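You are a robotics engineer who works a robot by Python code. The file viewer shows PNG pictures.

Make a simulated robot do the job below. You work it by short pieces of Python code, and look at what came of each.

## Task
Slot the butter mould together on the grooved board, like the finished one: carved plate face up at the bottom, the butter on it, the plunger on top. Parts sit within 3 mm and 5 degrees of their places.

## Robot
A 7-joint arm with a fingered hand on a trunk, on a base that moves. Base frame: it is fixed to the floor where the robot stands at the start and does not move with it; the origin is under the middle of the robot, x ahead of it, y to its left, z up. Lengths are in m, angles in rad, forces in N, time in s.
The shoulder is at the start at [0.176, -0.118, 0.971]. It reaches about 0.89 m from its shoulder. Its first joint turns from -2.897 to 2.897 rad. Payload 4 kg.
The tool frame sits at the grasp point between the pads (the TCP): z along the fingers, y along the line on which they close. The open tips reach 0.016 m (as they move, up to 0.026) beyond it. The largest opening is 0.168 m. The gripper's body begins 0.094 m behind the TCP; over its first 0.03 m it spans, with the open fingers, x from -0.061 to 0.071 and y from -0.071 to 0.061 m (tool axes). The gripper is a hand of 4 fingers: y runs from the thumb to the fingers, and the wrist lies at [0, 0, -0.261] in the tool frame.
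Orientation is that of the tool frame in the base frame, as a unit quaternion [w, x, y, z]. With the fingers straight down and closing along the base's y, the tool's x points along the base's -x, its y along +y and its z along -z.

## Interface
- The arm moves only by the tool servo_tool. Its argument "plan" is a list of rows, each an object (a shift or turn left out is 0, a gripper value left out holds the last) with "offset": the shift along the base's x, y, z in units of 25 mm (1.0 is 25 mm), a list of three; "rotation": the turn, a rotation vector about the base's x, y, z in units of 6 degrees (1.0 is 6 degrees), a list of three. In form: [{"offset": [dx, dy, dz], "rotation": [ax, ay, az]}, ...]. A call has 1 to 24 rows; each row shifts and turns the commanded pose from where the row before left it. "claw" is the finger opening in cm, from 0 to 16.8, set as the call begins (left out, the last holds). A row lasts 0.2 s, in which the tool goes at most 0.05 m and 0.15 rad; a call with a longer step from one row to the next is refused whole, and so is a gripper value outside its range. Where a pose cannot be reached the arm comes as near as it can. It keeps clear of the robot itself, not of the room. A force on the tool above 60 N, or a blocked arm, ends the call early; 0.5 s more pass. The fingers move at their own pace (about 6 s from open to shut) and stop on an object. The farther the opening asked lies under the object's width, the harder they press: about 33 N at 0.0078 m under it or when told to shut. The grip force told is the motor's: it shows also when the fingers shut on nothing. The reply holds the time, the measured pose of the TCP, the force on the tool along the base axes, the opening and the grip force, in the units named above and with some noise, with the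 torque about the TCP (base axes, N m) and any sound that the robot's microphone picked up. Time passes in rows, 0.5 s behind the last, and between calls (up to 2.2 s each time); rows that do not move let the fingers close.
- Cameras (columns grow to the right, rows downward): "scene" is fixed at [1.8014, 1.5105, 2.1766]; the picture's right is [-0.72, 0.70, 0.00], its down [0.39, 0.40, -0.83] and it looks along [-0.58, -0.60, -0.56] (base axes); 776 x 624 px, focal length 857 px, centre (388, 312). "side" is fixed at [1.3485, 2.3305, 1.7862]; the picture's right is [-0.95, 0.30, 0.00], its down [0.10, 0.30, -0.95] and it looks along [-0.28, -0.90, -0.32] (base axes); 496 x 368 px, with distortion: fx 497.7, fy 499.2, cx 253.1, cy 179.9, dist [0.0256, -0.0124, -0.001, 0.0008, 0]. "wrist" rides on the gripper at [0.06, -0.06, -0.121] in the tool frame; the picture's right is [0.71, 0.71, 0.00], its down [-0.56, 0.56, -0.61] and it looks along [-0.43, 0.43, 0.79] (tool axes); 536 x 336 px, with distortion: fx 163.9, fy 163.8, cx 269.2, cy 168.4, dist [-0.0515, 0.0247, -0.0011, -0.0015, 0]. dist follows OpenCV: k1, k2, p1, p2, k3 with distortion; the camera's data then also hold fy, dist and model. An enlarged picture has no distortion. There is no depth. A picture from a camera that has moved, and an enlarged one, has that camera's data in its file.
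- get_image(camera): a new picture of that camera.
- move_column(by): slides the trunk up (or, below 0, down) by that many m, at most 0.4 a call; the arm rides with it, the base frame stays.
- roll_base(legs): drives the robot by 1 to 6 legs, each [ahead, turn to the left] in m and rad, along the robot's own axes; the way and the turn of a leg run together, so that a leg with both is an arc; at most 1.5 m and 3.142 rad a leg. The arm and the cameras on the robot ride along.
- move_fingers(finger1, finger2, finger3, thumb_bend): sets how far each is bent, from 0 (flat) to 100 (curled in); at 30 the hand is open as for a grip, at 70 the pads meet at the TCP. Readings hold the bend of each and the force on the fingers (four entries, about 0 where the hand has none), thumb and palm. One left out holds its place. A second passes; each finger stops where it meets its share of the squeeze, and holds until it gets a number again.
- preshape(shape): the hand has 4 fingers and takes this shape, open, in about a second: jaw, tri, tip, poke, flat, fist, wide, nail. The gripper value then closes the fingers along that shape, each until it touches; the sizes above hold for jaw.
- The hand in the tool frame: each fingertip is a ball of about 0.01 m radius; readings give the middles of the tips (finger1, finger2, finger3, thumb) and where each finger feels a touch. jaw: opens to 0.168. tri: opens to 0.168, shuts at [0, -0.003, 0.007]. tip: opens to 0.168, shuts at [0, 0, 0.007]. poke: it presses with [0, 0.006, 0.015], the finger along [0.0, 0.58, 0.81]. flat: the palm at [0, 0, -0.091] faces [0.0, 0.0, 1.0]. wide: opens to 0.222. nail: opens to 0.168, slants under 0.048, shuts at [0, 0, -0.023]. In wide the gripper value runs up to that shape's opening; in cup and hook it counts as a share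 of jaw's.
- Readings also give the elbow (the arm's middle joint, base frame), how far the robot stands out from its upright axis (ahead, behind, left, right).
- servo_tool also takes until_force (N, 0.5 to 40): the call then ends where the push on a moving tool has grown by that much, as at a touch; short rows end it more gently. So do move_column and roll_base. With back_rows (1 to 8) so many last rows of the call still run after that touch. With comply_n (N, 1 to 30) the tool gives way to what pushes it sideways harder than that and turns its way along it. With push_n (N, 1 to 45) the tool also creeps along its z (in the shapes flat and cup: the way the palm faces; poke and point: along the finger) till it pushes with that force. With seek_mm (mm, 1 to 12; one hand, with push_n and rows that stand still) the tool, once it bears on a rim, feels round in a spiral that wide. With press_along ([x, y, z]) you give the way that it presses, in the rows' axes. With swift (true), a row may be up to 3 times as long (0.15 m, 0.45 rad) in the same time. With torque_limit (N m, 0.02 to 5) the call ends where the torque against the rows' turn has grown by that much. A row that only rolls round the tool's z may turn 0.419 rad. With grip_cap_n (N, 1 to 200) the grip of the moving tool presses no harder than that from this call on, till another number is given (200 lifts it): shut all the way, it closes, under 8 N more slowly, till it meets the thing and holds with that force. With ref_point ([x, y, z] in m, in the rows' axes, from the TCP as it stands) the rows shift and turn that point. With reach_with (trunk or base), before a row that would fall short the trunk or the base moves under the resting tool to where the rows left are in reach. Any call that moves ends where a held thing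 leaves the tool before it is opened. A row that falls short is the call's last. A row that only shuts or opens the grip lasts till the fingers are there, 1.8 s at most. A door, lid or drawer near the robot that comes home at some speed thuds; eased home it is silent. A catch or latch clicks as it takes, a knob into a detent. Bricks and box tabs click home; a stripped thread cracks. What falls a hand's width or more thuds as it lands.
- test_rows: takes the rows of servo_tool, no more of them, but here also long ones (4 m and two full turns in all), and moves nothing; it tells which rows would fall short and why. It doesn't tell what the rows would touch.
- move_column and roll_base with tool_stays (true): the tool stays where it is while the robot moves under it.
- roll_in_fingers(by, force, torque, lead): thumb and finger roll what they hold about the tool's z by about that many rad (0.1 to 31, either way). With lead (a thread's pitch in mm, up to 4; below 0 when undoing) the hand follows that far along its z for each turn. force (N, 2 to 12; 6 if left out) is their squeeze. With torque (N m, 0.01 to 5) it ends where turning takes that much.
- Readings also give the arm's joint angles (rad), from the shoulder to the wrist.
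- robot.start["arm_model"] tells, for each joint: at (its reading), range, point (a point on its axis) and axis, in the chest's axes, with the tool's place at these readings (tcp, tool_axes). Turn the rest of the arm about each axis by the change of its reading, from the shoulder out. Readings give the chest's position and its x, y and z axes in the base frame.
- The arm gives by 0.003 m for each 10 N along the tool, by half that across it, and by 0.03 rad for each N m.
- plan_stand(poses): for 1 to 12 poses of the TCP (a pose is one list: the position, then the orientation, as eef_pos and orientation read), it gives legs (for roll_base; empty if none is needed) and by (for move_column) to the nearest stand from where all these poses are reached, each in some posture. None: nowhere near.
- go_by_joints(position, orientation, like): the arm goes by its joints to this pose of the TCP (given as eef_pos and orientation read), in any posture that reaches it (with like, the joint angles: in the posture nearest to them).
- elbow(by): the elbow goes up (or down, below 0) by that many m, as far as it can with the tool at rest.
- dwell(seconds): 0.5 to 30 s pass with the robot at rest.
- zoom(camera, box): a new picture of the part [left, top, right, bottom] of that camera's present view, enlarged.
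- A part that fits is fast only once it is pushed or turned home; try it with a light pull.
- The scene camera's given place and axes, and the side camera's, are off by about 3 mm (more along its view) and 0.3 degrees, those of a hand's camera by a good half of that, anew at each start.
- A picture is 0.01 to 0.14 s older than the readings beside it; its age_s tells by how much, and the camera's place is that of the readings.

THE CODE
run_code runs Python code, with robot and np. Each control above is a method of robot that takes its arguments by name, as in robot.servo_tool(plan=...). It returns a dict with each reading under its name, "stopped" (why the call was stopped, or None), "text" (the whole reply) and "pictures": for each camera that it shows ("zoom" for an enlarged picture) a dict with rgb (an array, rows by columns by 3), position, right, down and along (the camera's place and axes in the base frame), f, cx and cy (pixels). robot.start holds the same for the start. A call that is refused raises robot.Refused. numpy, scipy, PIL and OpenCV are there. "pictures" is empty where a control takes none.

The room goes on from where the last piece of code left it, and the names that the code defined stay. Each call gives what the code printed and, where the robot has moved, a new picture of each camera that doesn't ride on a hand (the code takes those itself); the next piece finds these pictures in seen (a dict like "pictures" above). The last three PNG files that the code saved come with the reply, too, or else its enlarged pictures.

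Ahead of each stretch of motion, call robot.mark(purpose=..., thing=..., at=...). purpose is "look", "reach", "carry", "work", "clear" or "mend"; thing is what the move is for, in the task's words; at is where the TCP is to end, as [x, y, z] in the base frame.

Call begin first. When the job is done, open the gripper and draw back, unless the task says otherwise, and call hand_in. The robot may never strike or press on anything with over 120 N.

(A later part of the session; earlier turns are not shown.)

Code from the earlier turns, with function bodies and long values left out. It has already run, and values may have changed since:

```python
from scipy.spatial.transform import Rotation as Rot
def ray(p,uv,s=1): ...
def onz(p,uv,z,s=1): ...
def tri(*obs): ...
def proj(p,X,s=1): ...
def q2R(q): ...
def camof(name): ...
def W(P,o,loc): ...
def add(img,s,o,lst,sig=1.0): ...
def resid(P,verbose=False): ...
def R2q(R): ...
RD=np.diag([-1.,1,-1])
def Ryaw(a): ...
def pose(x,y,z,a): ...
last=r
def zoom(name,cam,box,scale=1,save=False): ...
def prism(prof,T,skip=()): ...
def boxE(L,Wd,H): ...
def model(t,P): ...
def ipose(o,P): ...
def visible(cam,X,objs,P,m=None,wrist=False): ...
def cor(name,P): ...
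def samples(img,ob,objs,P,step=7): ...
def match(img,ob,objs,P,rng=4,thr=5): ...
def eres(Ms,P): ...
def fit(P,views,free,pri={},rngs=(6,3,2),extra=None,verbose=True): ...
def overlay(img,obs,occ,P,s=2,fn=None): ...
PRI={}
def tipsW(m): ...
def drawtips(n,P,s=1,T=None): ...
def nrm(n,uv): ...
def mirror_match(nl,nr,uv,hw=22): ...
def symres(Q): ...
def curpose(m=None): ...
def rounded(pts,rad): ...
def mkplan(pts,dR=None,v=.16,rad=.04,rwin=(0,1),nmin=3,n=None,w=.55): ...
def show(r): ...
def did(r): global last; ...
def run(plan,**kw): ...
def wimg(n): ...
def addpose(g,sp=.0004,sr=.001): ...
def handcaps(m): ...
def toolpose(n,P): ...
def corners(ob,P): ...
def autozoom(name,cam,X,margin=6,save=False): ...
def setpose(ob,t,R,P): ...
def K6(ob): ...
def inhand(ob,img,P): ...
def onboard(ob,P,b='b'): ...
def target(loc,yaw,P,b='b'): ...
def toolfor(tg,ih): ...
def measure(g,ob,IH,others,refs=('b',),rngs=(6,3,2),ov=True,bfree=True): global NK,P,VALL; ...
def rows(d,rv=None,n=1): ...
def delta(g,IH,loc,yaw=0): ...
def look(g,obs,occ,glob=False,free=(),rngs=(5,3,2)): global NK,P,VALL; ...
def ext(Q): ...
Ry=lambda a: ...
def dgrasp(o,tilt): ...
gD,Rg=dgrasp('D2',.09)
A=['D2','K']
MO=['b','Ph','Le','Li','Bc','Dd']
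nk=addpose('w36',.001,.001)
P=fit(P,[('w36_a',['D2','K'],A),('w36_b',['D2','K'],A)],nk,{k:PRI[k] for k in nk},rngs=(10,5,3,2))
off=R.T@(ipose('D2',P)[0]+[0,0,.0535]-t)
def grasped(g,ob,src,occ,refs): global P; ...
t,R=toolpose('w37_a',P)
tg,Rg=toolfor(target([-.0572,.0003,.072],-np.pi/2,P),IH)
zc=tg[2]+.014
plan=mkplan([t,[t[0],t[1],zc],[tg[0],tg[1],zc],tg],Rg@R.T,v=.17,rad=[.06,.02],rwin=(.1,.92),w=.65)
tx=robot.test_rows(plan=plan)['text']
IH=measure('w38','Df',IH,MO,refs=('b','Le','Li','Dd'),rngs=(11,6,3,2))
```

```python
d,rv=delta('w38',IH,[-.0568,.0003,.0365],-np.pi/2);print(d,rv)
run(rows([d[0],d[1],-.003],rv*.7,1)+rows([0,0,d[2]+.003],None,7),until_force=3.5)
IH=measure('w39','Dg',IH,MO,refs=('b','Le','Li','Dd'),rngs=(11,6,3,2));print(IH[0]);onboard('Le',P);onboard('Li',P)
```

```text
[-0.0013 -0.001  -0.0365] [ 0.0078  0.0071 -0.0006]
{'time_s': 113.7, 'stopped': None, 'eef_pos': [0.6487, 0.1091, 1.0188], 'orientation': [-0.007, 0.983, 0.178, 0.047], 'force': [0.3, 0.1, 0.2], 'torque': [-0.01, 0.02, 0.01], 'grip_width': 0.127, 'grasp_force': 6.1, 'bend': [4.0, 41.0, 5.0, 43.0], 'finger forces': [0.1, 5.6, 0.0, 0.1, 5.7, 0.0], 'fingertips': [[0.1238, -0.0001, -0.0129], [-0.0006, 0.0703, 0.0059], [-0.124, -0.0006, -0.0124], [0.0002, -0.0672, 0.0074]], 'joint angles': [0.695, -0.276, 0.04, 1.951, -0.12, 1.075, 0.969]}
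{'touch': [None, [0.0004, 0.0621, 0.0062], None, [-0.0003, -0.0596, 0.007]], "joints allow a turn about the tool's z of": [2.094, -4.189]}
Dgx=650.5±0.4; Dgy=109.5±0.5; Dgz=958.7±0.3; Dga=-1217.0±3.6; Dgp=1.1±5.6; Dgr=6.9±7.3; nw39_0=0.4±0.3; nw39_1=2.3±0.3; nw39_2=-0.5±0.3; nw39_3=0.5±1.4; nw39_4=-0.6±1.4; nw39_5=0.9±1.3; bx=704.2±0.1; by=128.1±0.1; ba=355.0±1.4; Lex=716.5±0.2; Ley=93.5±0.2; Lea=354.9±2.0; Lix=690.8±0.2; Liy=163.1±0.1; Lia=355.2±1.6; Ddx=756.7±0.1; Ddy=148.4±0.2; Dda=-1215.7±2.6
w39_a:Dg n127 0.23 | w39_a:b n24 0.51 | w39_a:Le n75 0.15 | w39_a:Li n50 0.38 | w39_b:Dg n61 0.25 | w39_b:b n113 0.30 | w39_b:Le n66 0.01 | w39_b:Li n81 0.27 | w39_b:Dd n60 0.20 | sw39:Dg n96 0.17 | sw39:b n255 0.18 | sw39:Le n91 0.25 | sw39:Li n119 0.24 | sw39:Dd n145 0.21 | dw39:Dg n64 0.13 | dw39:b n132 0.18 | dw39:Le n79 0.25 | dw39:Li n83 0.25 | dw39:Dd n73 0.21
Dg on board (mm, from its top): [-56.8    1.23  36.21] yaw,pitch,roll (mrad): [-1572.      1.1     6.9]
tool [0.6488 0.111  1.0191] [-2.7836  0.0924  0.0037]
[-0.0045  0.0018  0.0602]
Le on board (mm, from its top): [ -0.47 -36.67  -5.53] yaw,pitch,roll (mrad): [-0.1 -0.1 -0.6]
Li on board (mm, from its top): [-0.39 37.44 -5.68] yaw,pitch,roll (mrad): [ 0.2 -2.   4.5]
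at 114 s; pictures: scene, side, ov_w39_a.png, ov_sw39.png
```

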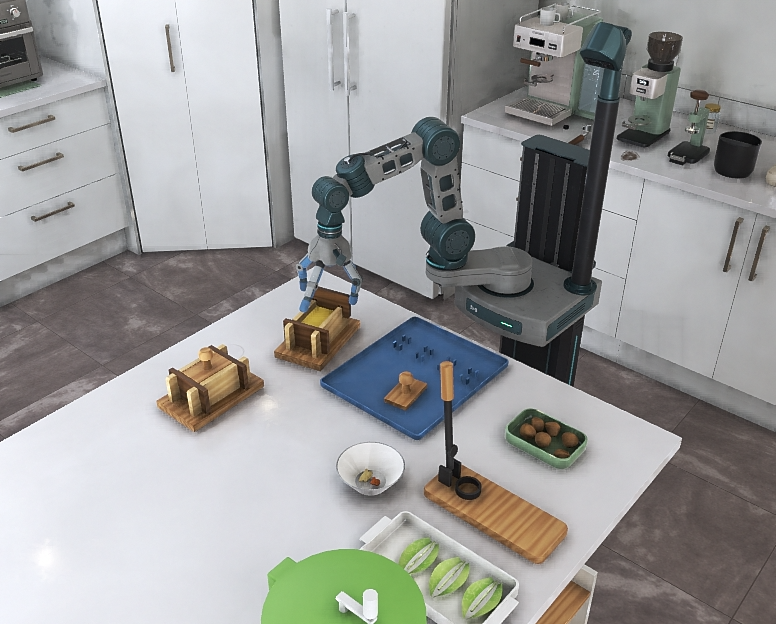

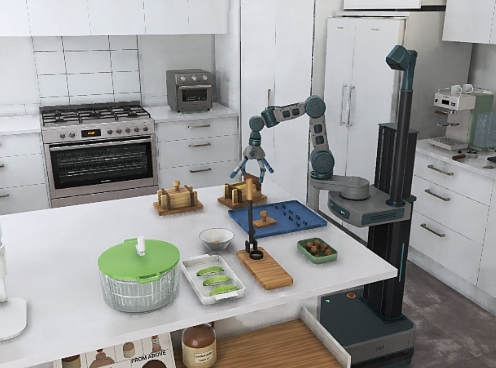

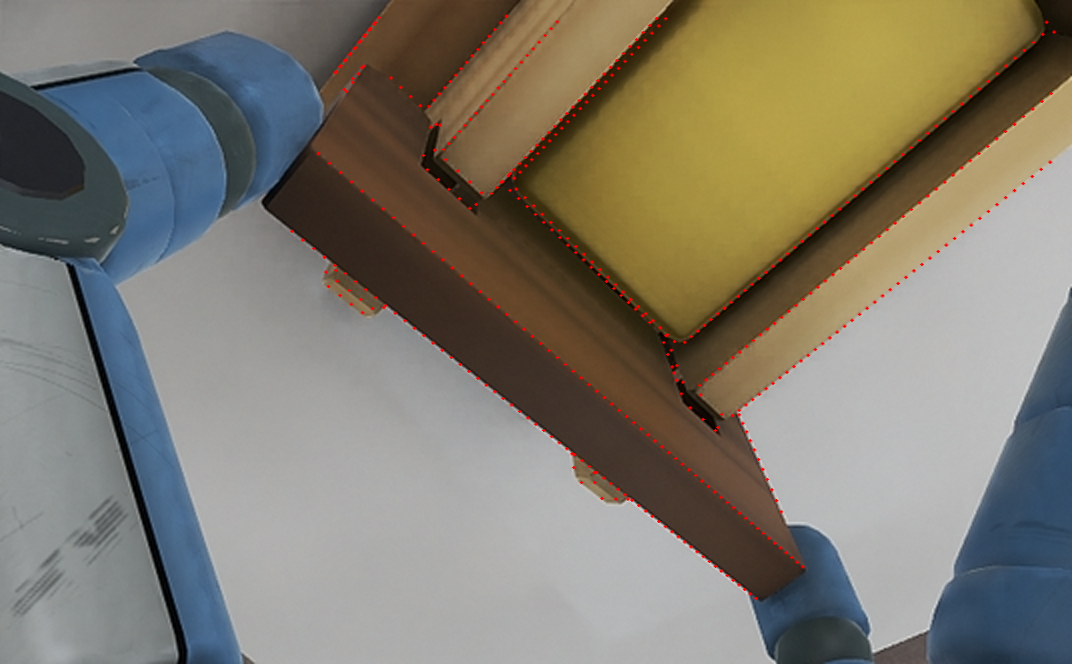

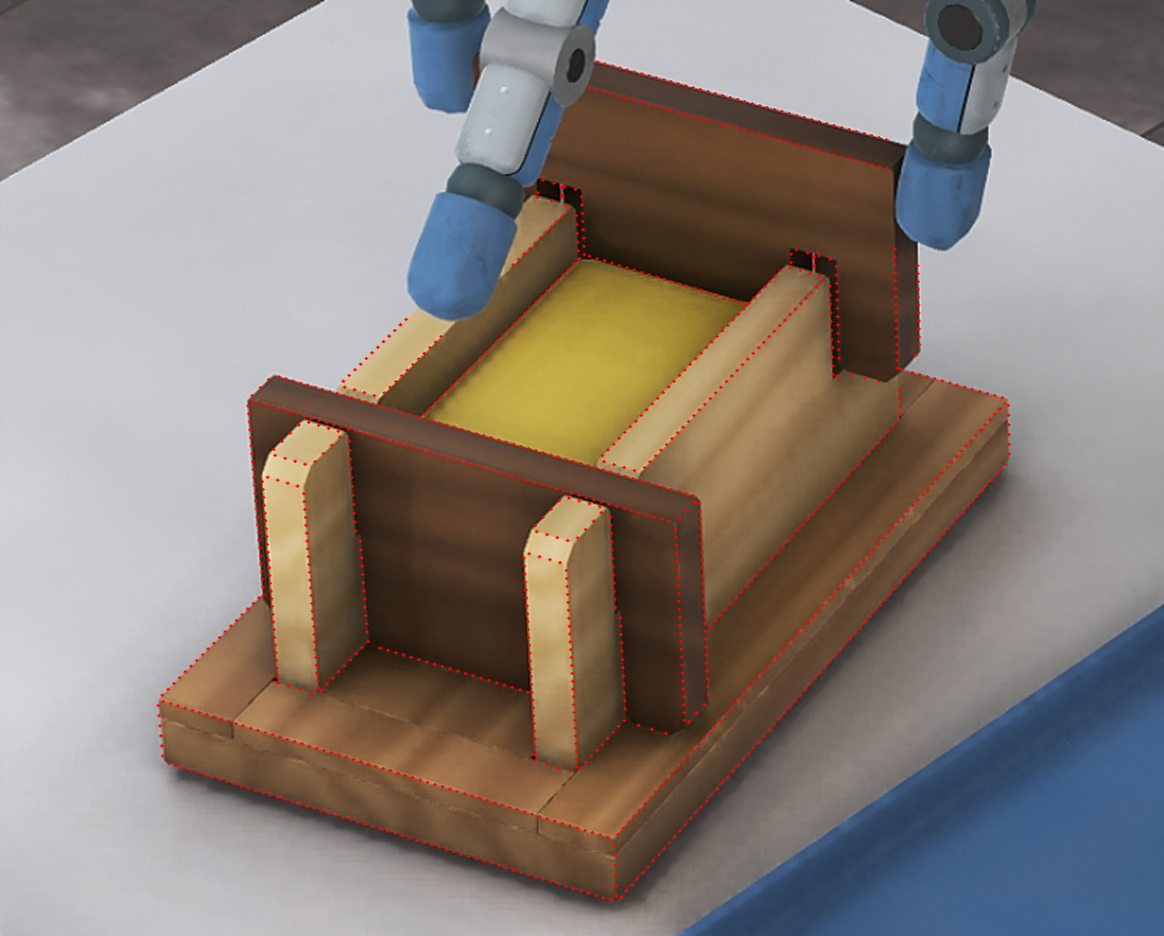

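```python
Rb=ipose('b',P)[1]
run(rows(Rb@[-.0003,-.0007,-.002])+rows([0,0,-.006],None,2)+rows([0,0,-.0245],None,6)+rows([0,0,-.0055],None,3),until_force=4)
IH=measure('w40','Dh',IH,MO,refs=('b','Le','Li','Dd'),rngs=(11,6,3,2));print(IH[0]);onboard('Le',P);onboard('Li',P);onboard('Dd',P)
```

```text
{'time_s': 116.9, 'stopped': "stopped in row 12: the force on the tool changed by as much as was asked; the commanded pose now lies on the row's line, as far along as the tool got", 'eef_pos': [0.6491, 0.1098, 0.9832], 'orientation': [-0.007, 0.983, 0.178, 0.047], 'force': [-0.2, -0.2, 1.3], 'torque': [0.01, -0.01, -0.02], 'grip_width': 0.127, 'grasp_force': 5.6, 'bend': [4.0, 41.0, 5.0, 43.0], 'finger forces': [0.1, 6.0, 0.1, 0.1, 6.0, 0.0], 'fingertips': [[0.1238, -0.0001, -0.0129], [-0.0006, 0.0703, 0.0059], [-0.124, -0.0006, -0.0124], [0.0002, -0.0672, 0.0074]], 'joint angles': [0.726, -0.326, 0.094, 2.019, -0.098, 0.953, 0.96]}
{'touch': [None, [-0.0001, 0.0625, 0.0055], None, [0.0002, -0.0604, 0.0066]], "joints allow a turn about the tool's z of": [2.269, -4.189], 'stopped in row 12': "the force on the tool changed by as much as was asked; the commanded pose now lies on the row's line, as far along as the tool got"}
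Dhx=649.8±0.6; Dhy=108.6±0.7; Dhz=923.0±0.3; Dha=-1217.0±5.0; Dhp=-0.5±7.1; Dhr=-6.9±11.2; nw40_0=-0.3±0.3; nw40_1=1.6±0.2; nw40_2=-0.7±0.2; nw40_3=0.8±1.4; nw40_4=-0.9±1.4; nw40_5=-0.3±1.2; bx=704.1±0.1; by=128.1±0.1; ba=355.4±1.3; Lex=716.5±0.2; Ley=93.6±0.2; Lea=356.3±1.6; Lix=690.7±0.1; Liy=163.0±0.1; Lia=356.3±1.2; Ddx=756.6±0.1; Ddy=148.5±0.2; Dda=-1214.4±2.8
w40_a:Dh n93 0.12 | w40_a:b n52 0.25 | w40_a:Le n83 0.22 | w40_a:Li n80 0.26 | w40_b:Dh n50 0.04 | w40_b:b n116 0.41 | w40_b:Le n49 0.01 | w40_b:Li n96 0.23 | w40_b:Dd n29 0.36 | sw40:Dh n96 0.10 | sw40:b n286 0.21 | sw40:Le n101 0.25 | sw40:Li n145 0.23 | sw40:Dd n153 0.27 | dw40:Dh n39 0.15 | dw40:b n135 0.12 | dw40:Le n78 0.25 | dw40:Li n85 0.26 | dw40:Dd n76 0.22
Dh on board (mm, from its top): [-57.65   0.6    0.55] yaw,pitch,roll (mrad): [-1572.4    -0.5    -6.9]
tool [0.649  0.1104 0.9827] [-2.7841  0.0913  0.0044]
[-0.0052  0.0017  0.0595]
Le on board (mm, from its top): [ -0.44 -36.73  -5.53] yaw,pitch,roll (mrad): [ 0.8 -0.1 -0.6]
Li on board (mm, from its top): [-0.4  37.39 -5.68] yaw,pitch,roll (mrad): [ 0.8 -2.   4.5]
Dd on board (mm, from its top): [56.32  0.78  0.39] yaw,pitch,roll (mrad): [-1569.8     1.1    -2.3]
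at 117 s; pictures: scene, side, ov_w40_a.png, ov_sw40.png
```

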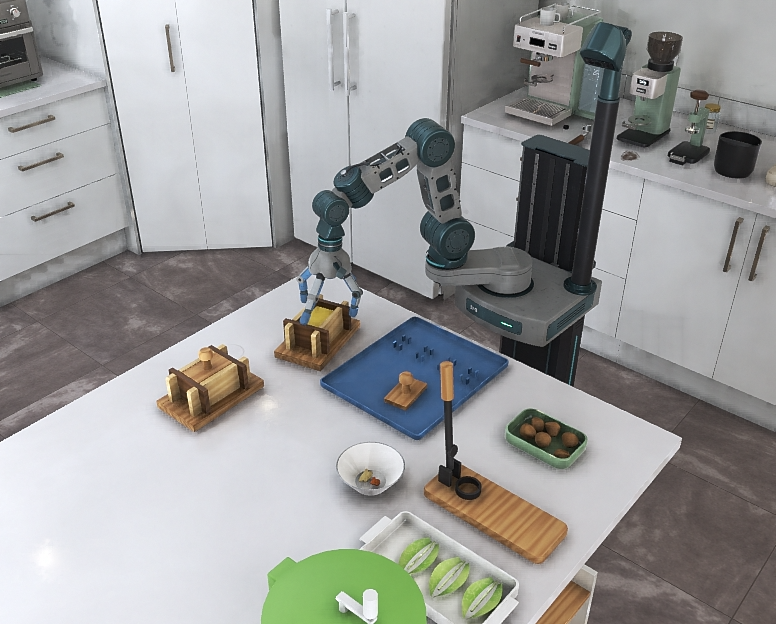

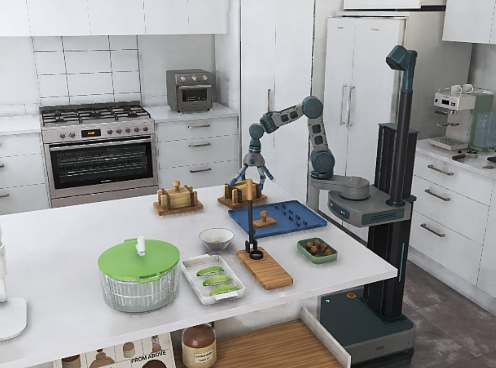

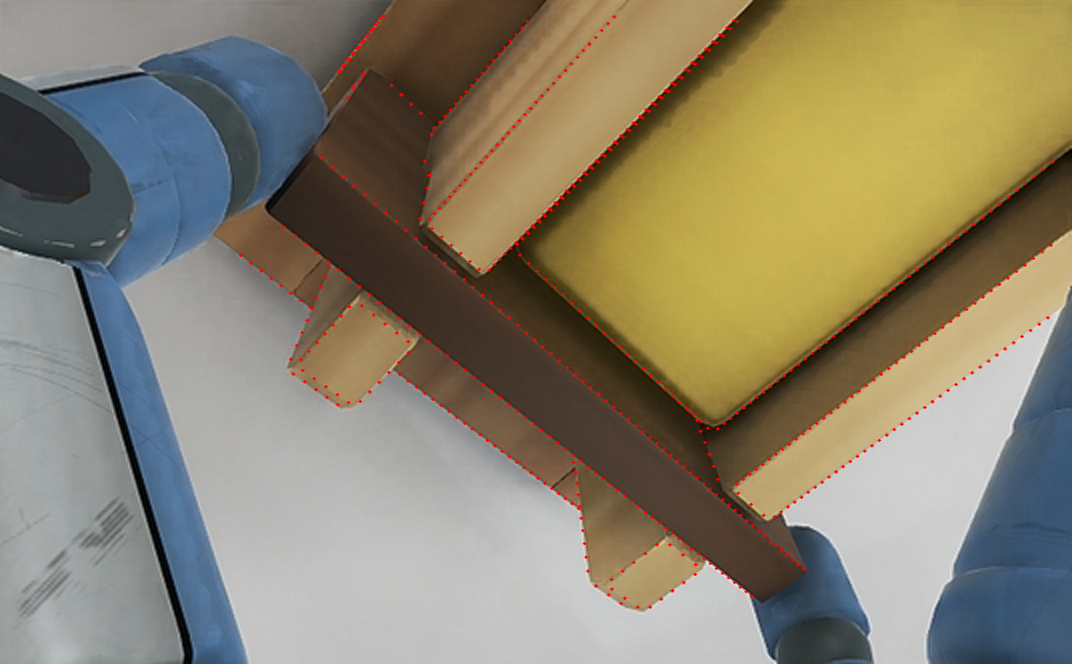

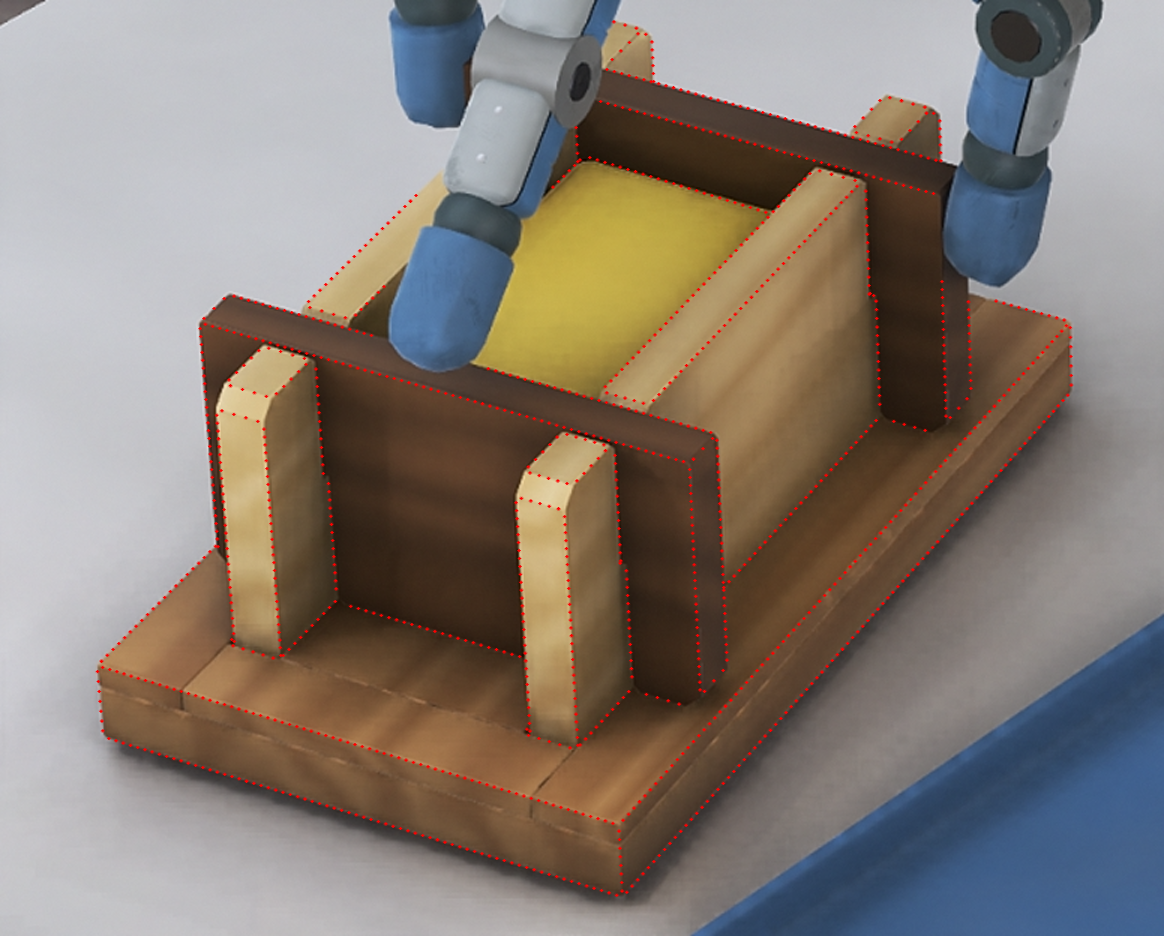

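```python
t,R=toolpose('w40_a',P)
gK=np.array([P['Kx'],P['Ky'],P['zf']+.0465+.007]);Rg=Ryaw(P['Ka']-np.pi)
hv=gK+[0,0,.034]
plan=mkplan([t,[t[0],t[1],1.05],[hv[0],hv[1],1.04],hv],Rg@R.T,rad=[.028,.04],v=.16,rwin=(.15,.9))
tx=robot.test_rows(plan=plan+rows([0,0,-.034]))['text'];print(len(plan),tx)
assert tx.startswith('every row')
robot.mark(purpose='clear',thing='second end wall',at=t.tolist())
did(robot.move_fingers(finger2=38.0,thumb_bend=39.0))
assert max(last['finger forces'])<.4
up=t+[0,0,.04]
run(mkplan([t,up],v=.12))
robot.mark(purpose='reach',thing='plunger',at=gK.tolist())
plan=mkplan([up,up+[.003,.02,.02],[hv[0],hv[1],1.04],hv],Rg@R.T,rad=[.025,.04],v=.15,rwin=(0,.9))
run(plan,claw=4.5)
A=['K']
t,R=look('w41',['K'],A,rngs=(11,6,3,2))
print(t-gK)
overlay('w41_a',A,A,P);overlay('sw41',A,A,P,1.5)
MO=['b','Ph','Le','Li','Bc','Dd','Dh']
autozoom('s41b','scene',np.r_[corners('Le',P),corners('Dh',P),corners('b',P)]);overlay('s41b',MO,MO,P,1.5)
```

```text
18 every row is in reach
fingertips at the last pose, as now bent (base frame): [[0.814, 0.461, 0.971], [0.712, 0.362, 0.952], [0.575, 0.398, 0.97], [0.678, 0.494, 0.952]]
{'time_s': 117.8, 'stopped': None, 'eef_pos': [0.6492, 0.1098, 0.9828], 'orientation': [-0.007, 0.983, 0.178, 0.047], 'force': [-0.9, -0.3, 0.0], 'torque': [-0.01, 0.03, 0.0], 'grip_width': 0.1312, 'grasp_force': 0.0, 'bend': [4.0, 38.0, 5.0, 39.0], 'finger forces': [0.0, 0.0, 0.0, 0.0, 0.0, 0.0], 'fingertips': [[0.1238, -0.0001, -0.0129], [-0.0008, 0.0775, 0.0058], [-0.124, -0.0006, -0.0124], [-0.0001, -0.0761, 0.0063]], 'joint angles': [0.726, -0.326, 0.094, 2.019, -0.096, 0.953, 0.96]}
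{'mean force': [0.12, -0.19, 0.25]}
{'time_s': 118.7, 'stopped': None, 'eef_pos': [0.6484, 0.1112, 1.0236], 'orientation': [-0.007, 0.983, 0.178, 0.047], 'force': [0.8, 0.7, 0.1], 'torque': [-0.01, -0.02, -0.01], 'grip_width': 0.1309, 'grasp_force': 0.0, 'bend': [4.0, 38.0, 5.0, 39.0], 'finger forces': [0.0, 0.0, 0.0, 0.1, 0.0, 0.0], 'fingertips': [[0.1238, -0.0001, -0.0129], [-0.0008, 0.0775, 0.0058], [-0.124, -0.0006, -0.0124], [-0.0006, -0.0737, 0.0073]], 'joint angles': [0.716, -0.309, 0.038, 1.934, -0.124, 1.093, 0.983]}
{"joints allow a turn about the tool's z of": [2.094, -4.189]}
{'time_s': 122.6, 'stopped': None, 'eef_pos': [0.6955, 0.4292, 0.9907], 'orientation': [-0.002, 0.992, 0.128, 0.0], 'force': [-0.9, 0.4, -1.1], 'torque': [0.01, 0.0, -0.01], 'grip_width': 0.0467, 'grasp_force': 0.0, 'bend': [5.0, 60.0, 5.0, 59.0], 'finger forces': [0.0, 0.1, 0.1, 0.1, 0.0, 0.1], 'fingertips': [[0.1247, -0.0007, -0.0117], [-0.0001, 0.0316, 0.0061], [-0.124, -0.0006, -0.0124], [0.0001, -0.0323, 0.006]], 'joint angles': [0.12, -0.428, 0.241, 1.798, -0.007, 1.105, 1.691]}
{"joints allow a turn about the tool's z of": [1.396, -4.887]}
nw41_0=0.8±0.4; nw41_1=1.6±0.3; nw41_2=-0.0±0.6; nw41_3=0.3±1.0; nw41_4=-0.3±1.0; nw41_5=0.0±1.0
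w41_a:K n106 0.27 | sw41:K n201 0.45
tool [0.6958 0.4299 0.9905] [-2.8834 -0.0025 -0.0045] eef [0.6955, 0.4292, 0.9907]
[ 0.001  -0.0006  0.0318]
at 123 s; pictures: scene, side, ov_w41_a.png, ov_sw41.png, ov_s41b.png
```

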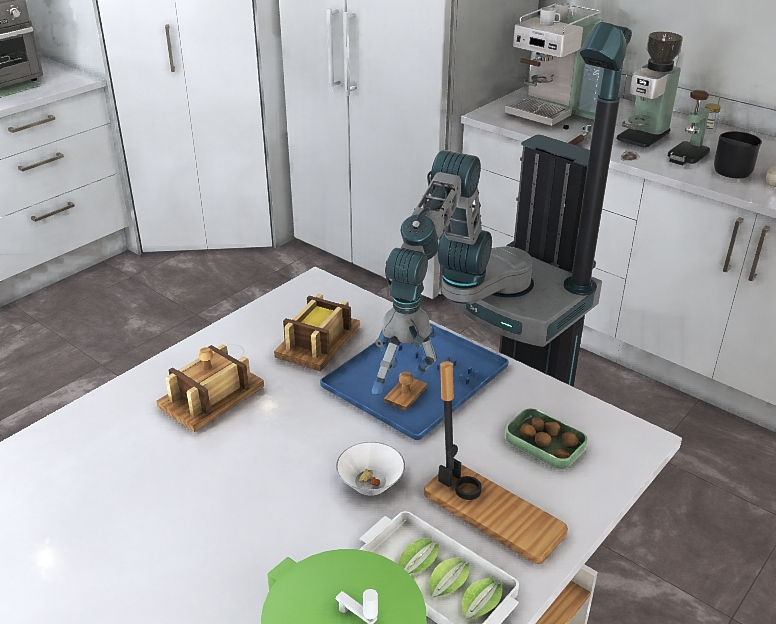

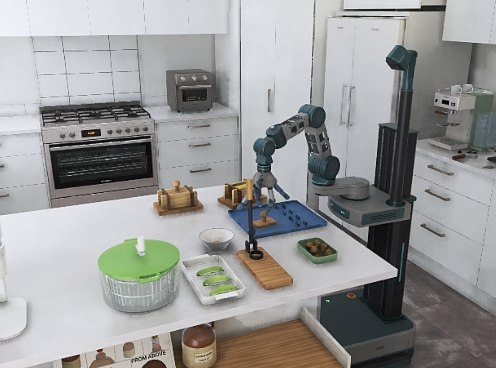

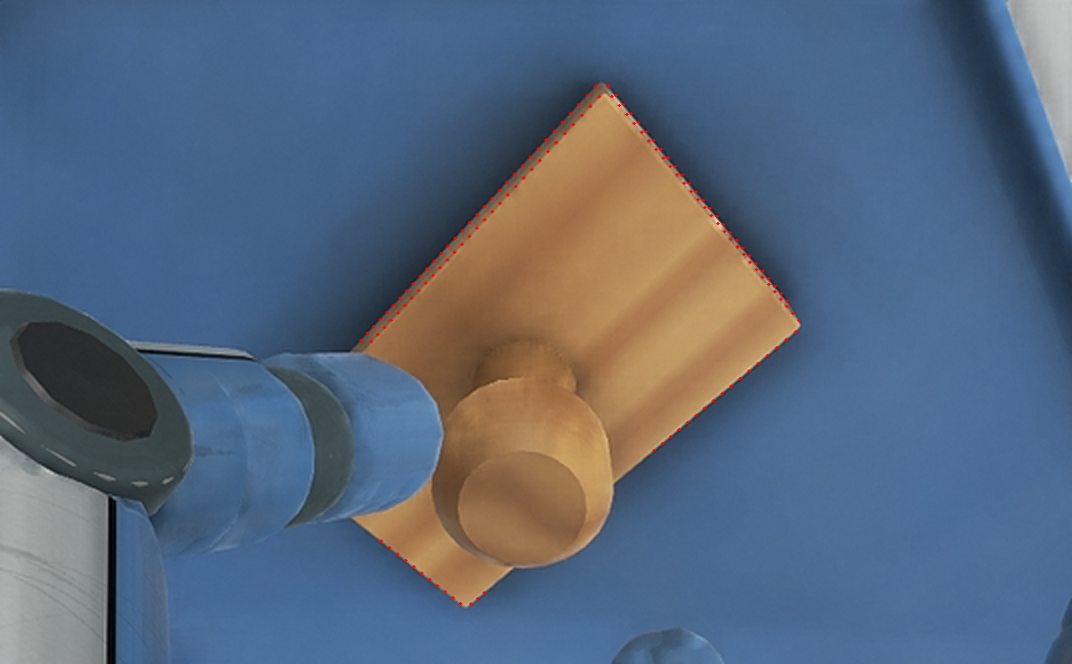

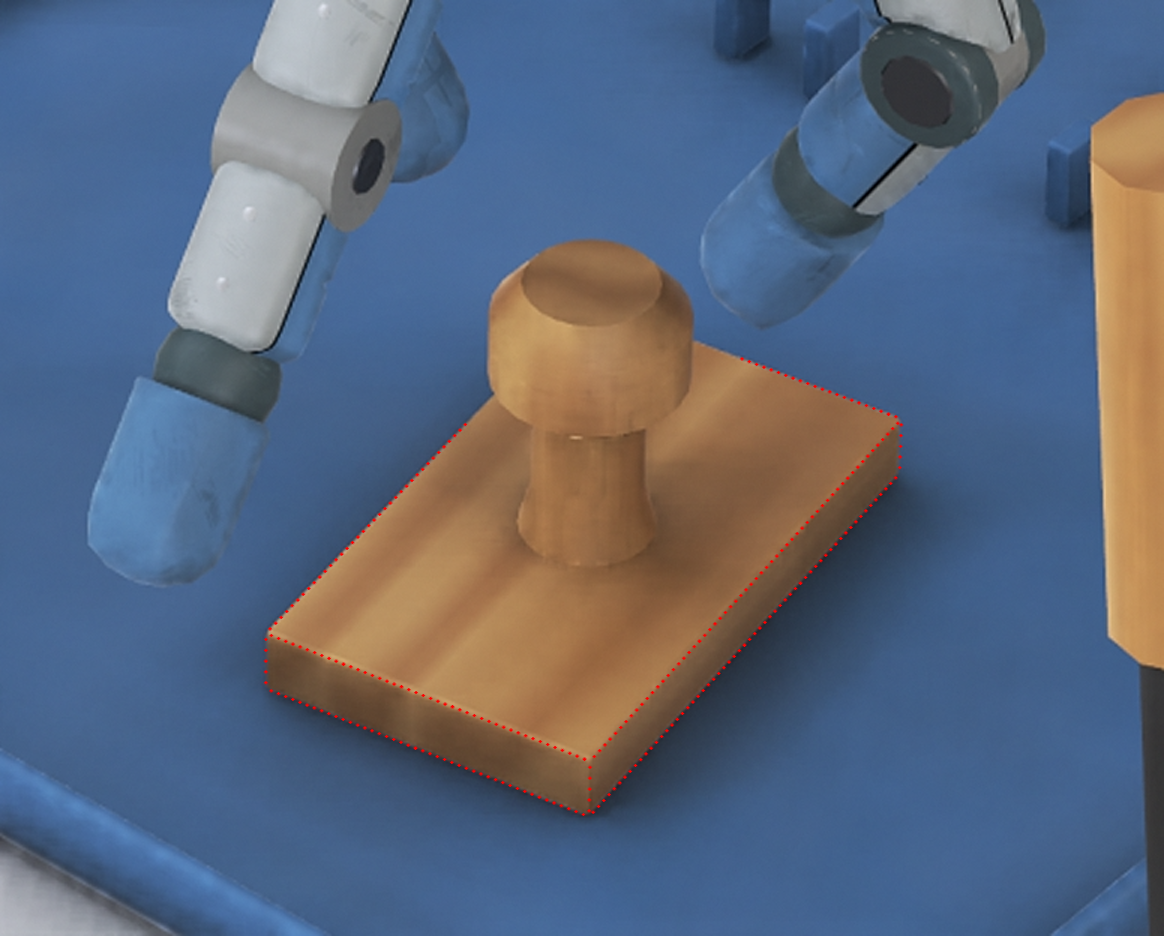

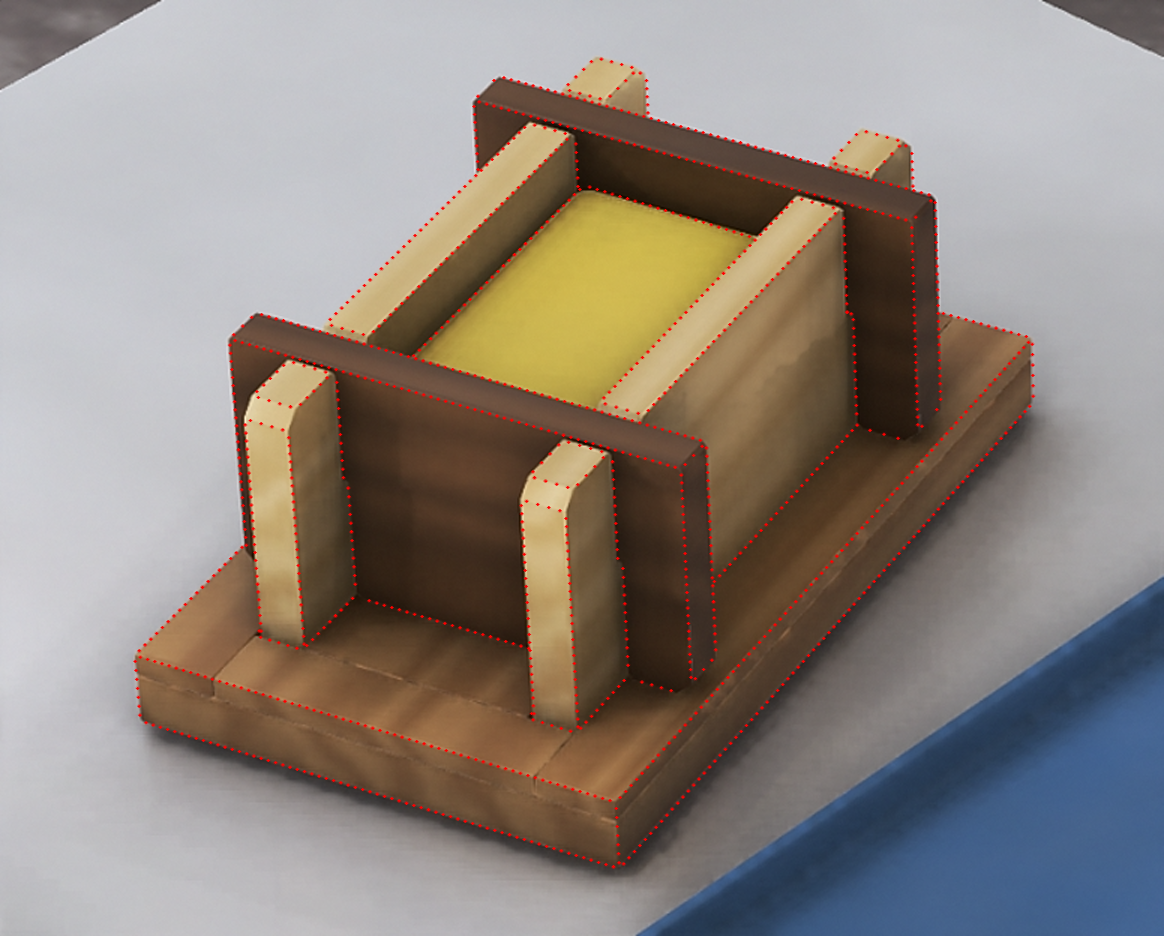

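```python
run(mkplan([t,[t[0]-.0007,t[1]+.0003,gK[2]]],None,v=.08))
t,R=look('w42',['K'],A,rngs=(12,6,3,2))
off=R.T@(ipose('K',P)[0]+[0,0,.0465]-t);print('knob in tool',off)
assert abs(off[0])<.0016 and abs(off[1])<.002
db=off[1]/.00209*.5
did(robot.move_fingers(finger2=float(65.0-db),thumb_bend=float(64.8+db)))
IH=grasped('w43','Ka_','K',[],[])
overlay('w43_a',['Ka_'],['Ka_'],P)
assert last['grasp_force']>4 and abs(IH[0][0])<.0025 and abs(IH[0][2]-.0535)<.0025
t,R=toolpose('w43_a',P)
tg,Rg=toolfor(target([-.0005,.0003,.072],0,P),IH)
zc=tg[2]+.016
plan=mkplan([t,[t[0],t[1],zc],[tg[0],tg[1],zc],tg],Rg@R.T,v=.17,rad=[.07,.025],rwin=(.15,.9))
tx=robot.test_rows(plan=plan)['text'];print(len(plan),tx)
assert tx.startswith('every row')
robot.mark(purpose='carry',thing='plunger',at=(tg-[0,0,.017]).tolist())
run(plan)
IH=measure('w44','Kb',IH,MO,refs=('b','Le','Li','Dd','Dh'),rngs=(11,6,3,2));print(IH[0])
```

```text
{'time_s': 123.6, 'stopped': None, 'eef_pos': [0.6946, 0.4292, 0.9597], 'orientation': [-0.002, 0.992, 0.128, 0.0], 'force': [-0.2, 0.5, 0.7], 'torque': [0.0, -0.03, 0.0], 'grip_width': 0.0467, 'grasp_force': 0.1, 'bend': [5.0, 60.0, 5.0, 59.0], 'finger forces': [0.0, 0.0, 0.0, 0.0, 0.0, 0.0], 'fingertips': [[0.1247, -0.0007, -0.0117], [-0.0001, 0.0316, 0.0061], [-0.124, -0.0006, -0.0124], [0.0001, -0.0323, 0.006]], 'joint angles': [0.122, -0.429, 0.284, 1.854, -0.007, 1.005, 1.693]}
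{"joints allow a turn about the tool's z of": [1.396, -4.887]}
nw42_0=-0.7±0.2; nw42_1=1.1±0.2; nw42_2=-1.5±0.5; nw42_3=0.3±1.0; nw42_4=0.1±1.0; nw42_5=0.0±1.0
w42_a:K n91 0.19 | sw42:K n213 0.50
tool [0.6952 0.4309 0.9596] [-2.8861 -0.0016 -0.0035] eef [0.6946, 0.4292, 0.9597]
knob in tool [-0.0004  0.0003  0.008 ]
{'time_s': 124.8, 'stopped': None, 'eef_pos': [0.6946, 0.4288, 0.9601], 'orientation': [-0.002, 0.992, 0.128, 0.0], 'force': [-0.3, -0.2, -0.5], 'torque': [0.02, -0.01, -0.02], 'grip_width': 0.1124, 'grasp_force': 5.4, 'bend': [5.0, 63.0, 5.0, 64.0], 'finger forces': [0.1, 5.8, 0.0, 0.0, 5.4, 0.0], 'fingertips': [[0.1247, -0.0007, -0.0117], [0.0, 0.0234, 0.0083], [-0.124, -0.0006, -0.0124], [-0.0001, -0.0235, 0.0065]], 'joint angles': [0.122, -0.429, 0.283, 1.854, -0.005, 1.005, 1.691]}
{'mean force': [0.0, -0.4, 0.72], 'touch': [None, [0.0, 0.0153, 0.0087], None, [0.0003, -0.016, 0.0074]]}
nw43_0=-0.5±0.7; nw43_1=1.2±0.7; nw43_2=-1.0±0.8; nw43_3=0.3±1.0; nw43_4=0.0±1.0; nw43_5=-0.0±1.0; Ka_x=694.9±0.7; Ka_y=430.3±0.7; Ka_z=905.4±0.8; Ka_a=252.3±2.7; Ka_p=2.9±3.1; Ka_r=-1.0±4.0
w43_a:Ka_ n98 0.08 | sw43:Ka_ n223 0.41
tool [0.6954 0.4307 0.9605] [-2.8863 -0.001  -0.0036] eef [0.6946, 0.4288, 0.9601]
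in hand [-0.0005  0.0005  0.0551] [ 3.1386  0.0019 -0.0046]
16 every row is in reach
fingertips at the last pose, as now bent (base frame): [[0.818, 0.171, 1.061], [0.71, 0.106, 1.041], [0.586, 0.084, 1.061], [0.694, 0.15, 1.042]]
{'time_s': 128.5, 'stopped': None, 'eef_pos': [0.7032, 0.1275, 1.0496], 'orientation': [-0.001, 0.984, 0.178, 0.001], 'force': [-0.1, -0.9, -0.6], 'torque': [0.04, 0.0, -0.01], 'grip_width': 0.1123, 'grasp_force': 5.9, 'bend': [5.0, 64.0, 5.0, 62.0], 'finger forces': [0.0, 6.1, 0.0, 0.1, 6.0, 0.0], 'fingertips': [[0.1247, -0.0007, -0.0117], [0.0001, 0.0215, 0.0068], [-0.124, -0.0006, -0.0124], [0.0, -0.0244, 0.0062]], 'joint angles': [0.571, -0.25, 0.244, 1.583, -0.014, 1.316, 0.972]}
{'touch': [None, [0.0002, 0.0145, 0.0076], None, [0.0001, -0.017, 0.0052]], "joints allow a turn about the tool's z of": [2.094, -5.411]}
Kbx=702.9±0.2; Kby=129.1±0.3; Kbz=995.3±0.2; Kba=354.6±4.9; Kbp=-4.1±3.8; Kbr=22.5±6.3; nw44_0=-0.6±0.3; nw44_1=1.5±0.4; nw44_2=-1.1±0.4; nw44_3=1.6±1.7; nw44_4=-0.5±1.3; nw44_5=0.3±1.2; bx=704.2±0.1; by=128.1±0.1; ba=355.6±1.2; Lex=716.5±0.2; Ley=93.5±0.2; Lea=355.9±2.3; Lix=690.8±0.1; Liy=163.1±0.1; Lia=356.3±1.3; Ddx=756.6±0.1; Ddy=148.4±0.2; Dda=-1215.4±2.2; Dhx=649.8±0.2; Dhy=108.7±0.2; Dha=-1216.0±3.6
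w44_a:Kb n59 0.28 | w44_a:b n72 0.33 | w44_a:Le n58 0.23 | w44_a:Li n56 0.46 | w44_a:Dd n66 0.24 | w44_a:Dh n24 0.13 | w44_b:Kb n55 0.86 | w44_b:b n89 0.29 | w44_b:Le n28 0.22 | w44_b:Li n56 0.22 | w44_b:Dd n57 0.24 | w44_b:Dh n13 0.23 | sw44:Kb n109 0.37 | sw44:b n289 0.20 | sw44:Le n90 0.27 | sw44:Li n149 0.21 | sw44:Dd n149 0.22 | sw44:Dh n89 0.20 | dw44:Kb n64 0.24 | dw44:b n138 0.19 | dw44:Le n46 0.22 | dw44:Li n95 0.23 | dw44:Dd n75 0.23 | dw44:Dh n47 0.08
Kb on board (mm, from its top): [-0.79  1.42 72.83] yaw,pitch,roll (mrad): [-1.  -4.1 22.5]
tool [0.7037 0.1285 1.0493] [-2.7861  0.0004 -0.0022]
[-0.0005 -0.0007  0.0541]
at 128 s; pictures: scene, side, ov_w43_a.png, ov_w44_a.png, ov_sw44.png
```

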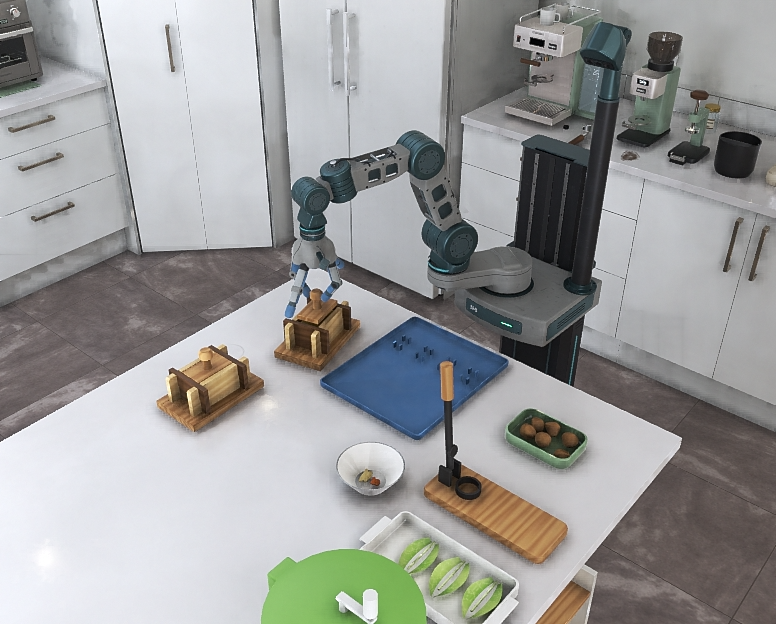

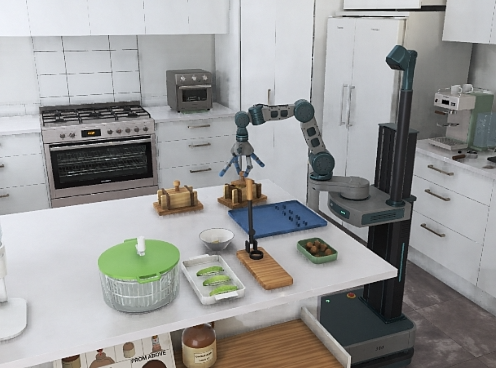

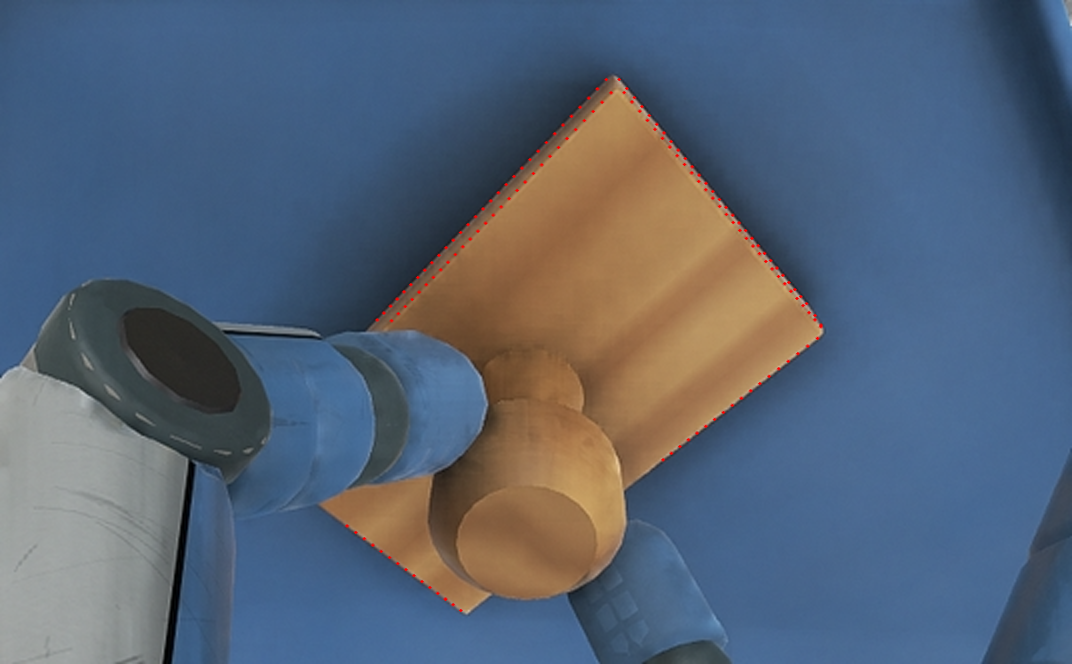

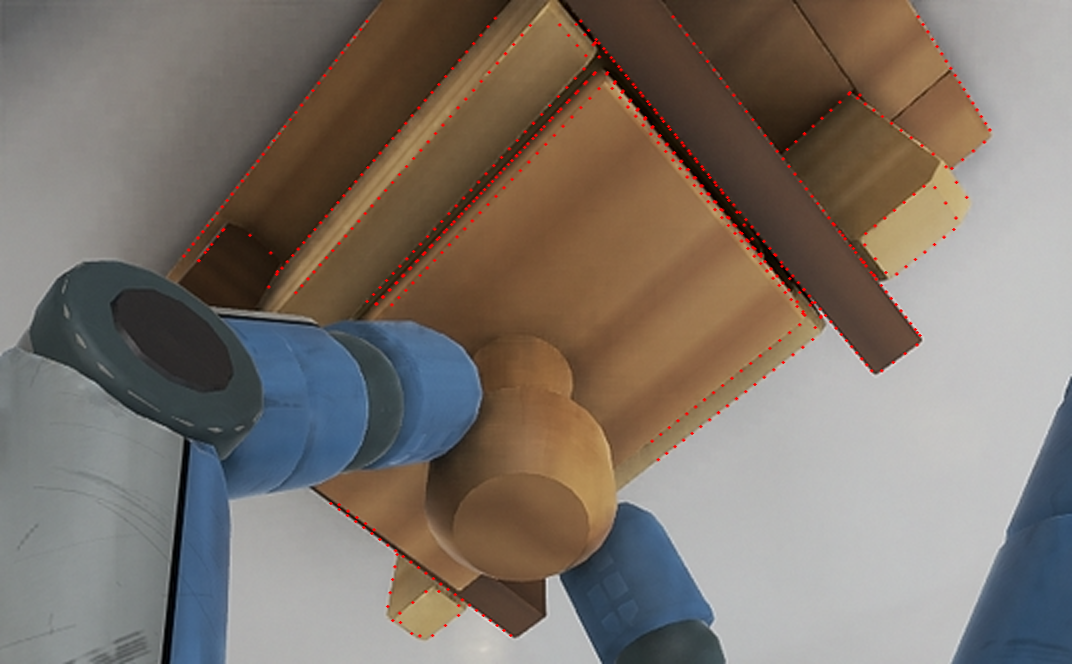

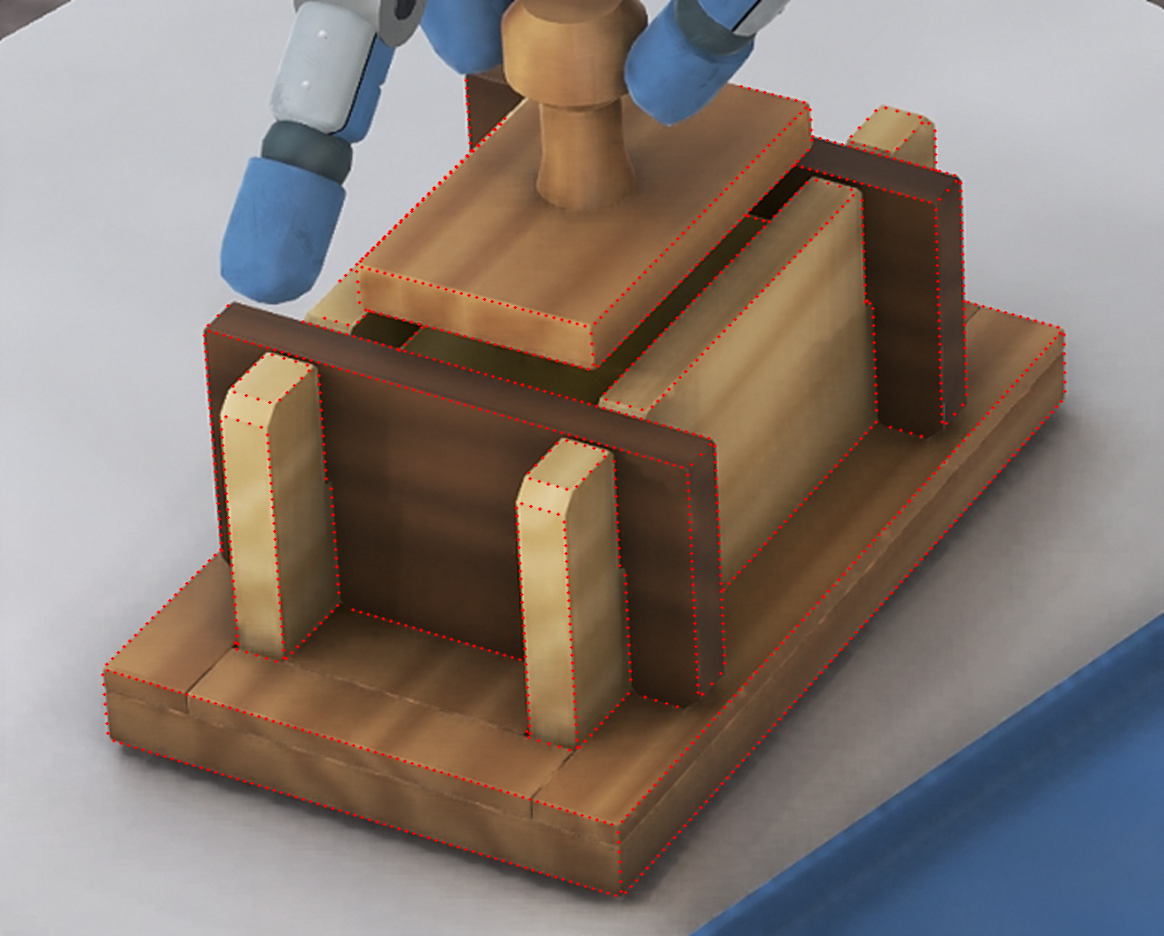

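```python
to,Ro=ipose('Kb',P)
autozoom('w44_c','wrist',np.array([[.05,.03,0],[.05,-.03,.011],[0.01,.03,0],[0.01,-.03,.011]])@Ro.T+to,8)
autozoom('sw44c','scene',corners('Kb',P),8)
A=['Kb']+MO
V=[(n,['Kb','Le','Li','Dd','Dh','b'],A) for n in ('w44_a','w44_c','sw44','sw44c','dw44')]
nk=['nw44_'+str(k) for k in range(6)]
for dy,r0 in ((0,.02),(-.001,0),(-.0005,.005)):
    Q=dict(P);setpose('Kb',to+Ro[:,1]*dy,Rot.from_euler('ZYX',[P['Kba'],0,r0]).as_matrix(),Q)
    Q=fit(Q,V,K6('Kb')+nk,{k:(0,PRI[k][1]*1.5) for k in nk},rngs=(4,3,2),verbose=False);onboard('Kb',Q)
    Ms=[match(n,'Kb',A,Q,2) for n,_,_ in V];print([(len(e),round(float(np.median(np.abs(e))),2)) for e in eres(Ms,Q)])
overlay('w44_c',['Kb'],A,Q);overlay('sw44c',['Kb'],A,Q,1.5)
```

```text
Kb on board (mm, from its top): [-0.81  1.44 72.95] yaw,pitch,roll (mrad): [-2.3 -1.7 14.4]
[(55, 0.25), (77, 0.25), (104, 0.25), (175, 0.45), (64, 0.49)]
Kb on board (mm, from its top): [-0.81  1.44 72.95] yaw,pitch,roll (mrad): [-2.2 -1.7 14.3]
[(55, 0.24), (77, 0.25), (104, 0.25), (174, 0.38), (64, 0.49)]
Kb on board (mm, from its top): [-0.81  1.44 72.95] yaw,pitch,roll (mrad): [-2.2 -1.7 14.3]
[(55, 0.24), (77, 0.25), (104, 0.25), (175, 0.38), (64, 0.49)]
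at 128 s; pictures: ov_w44_c.png, ov_sw44c.png
```

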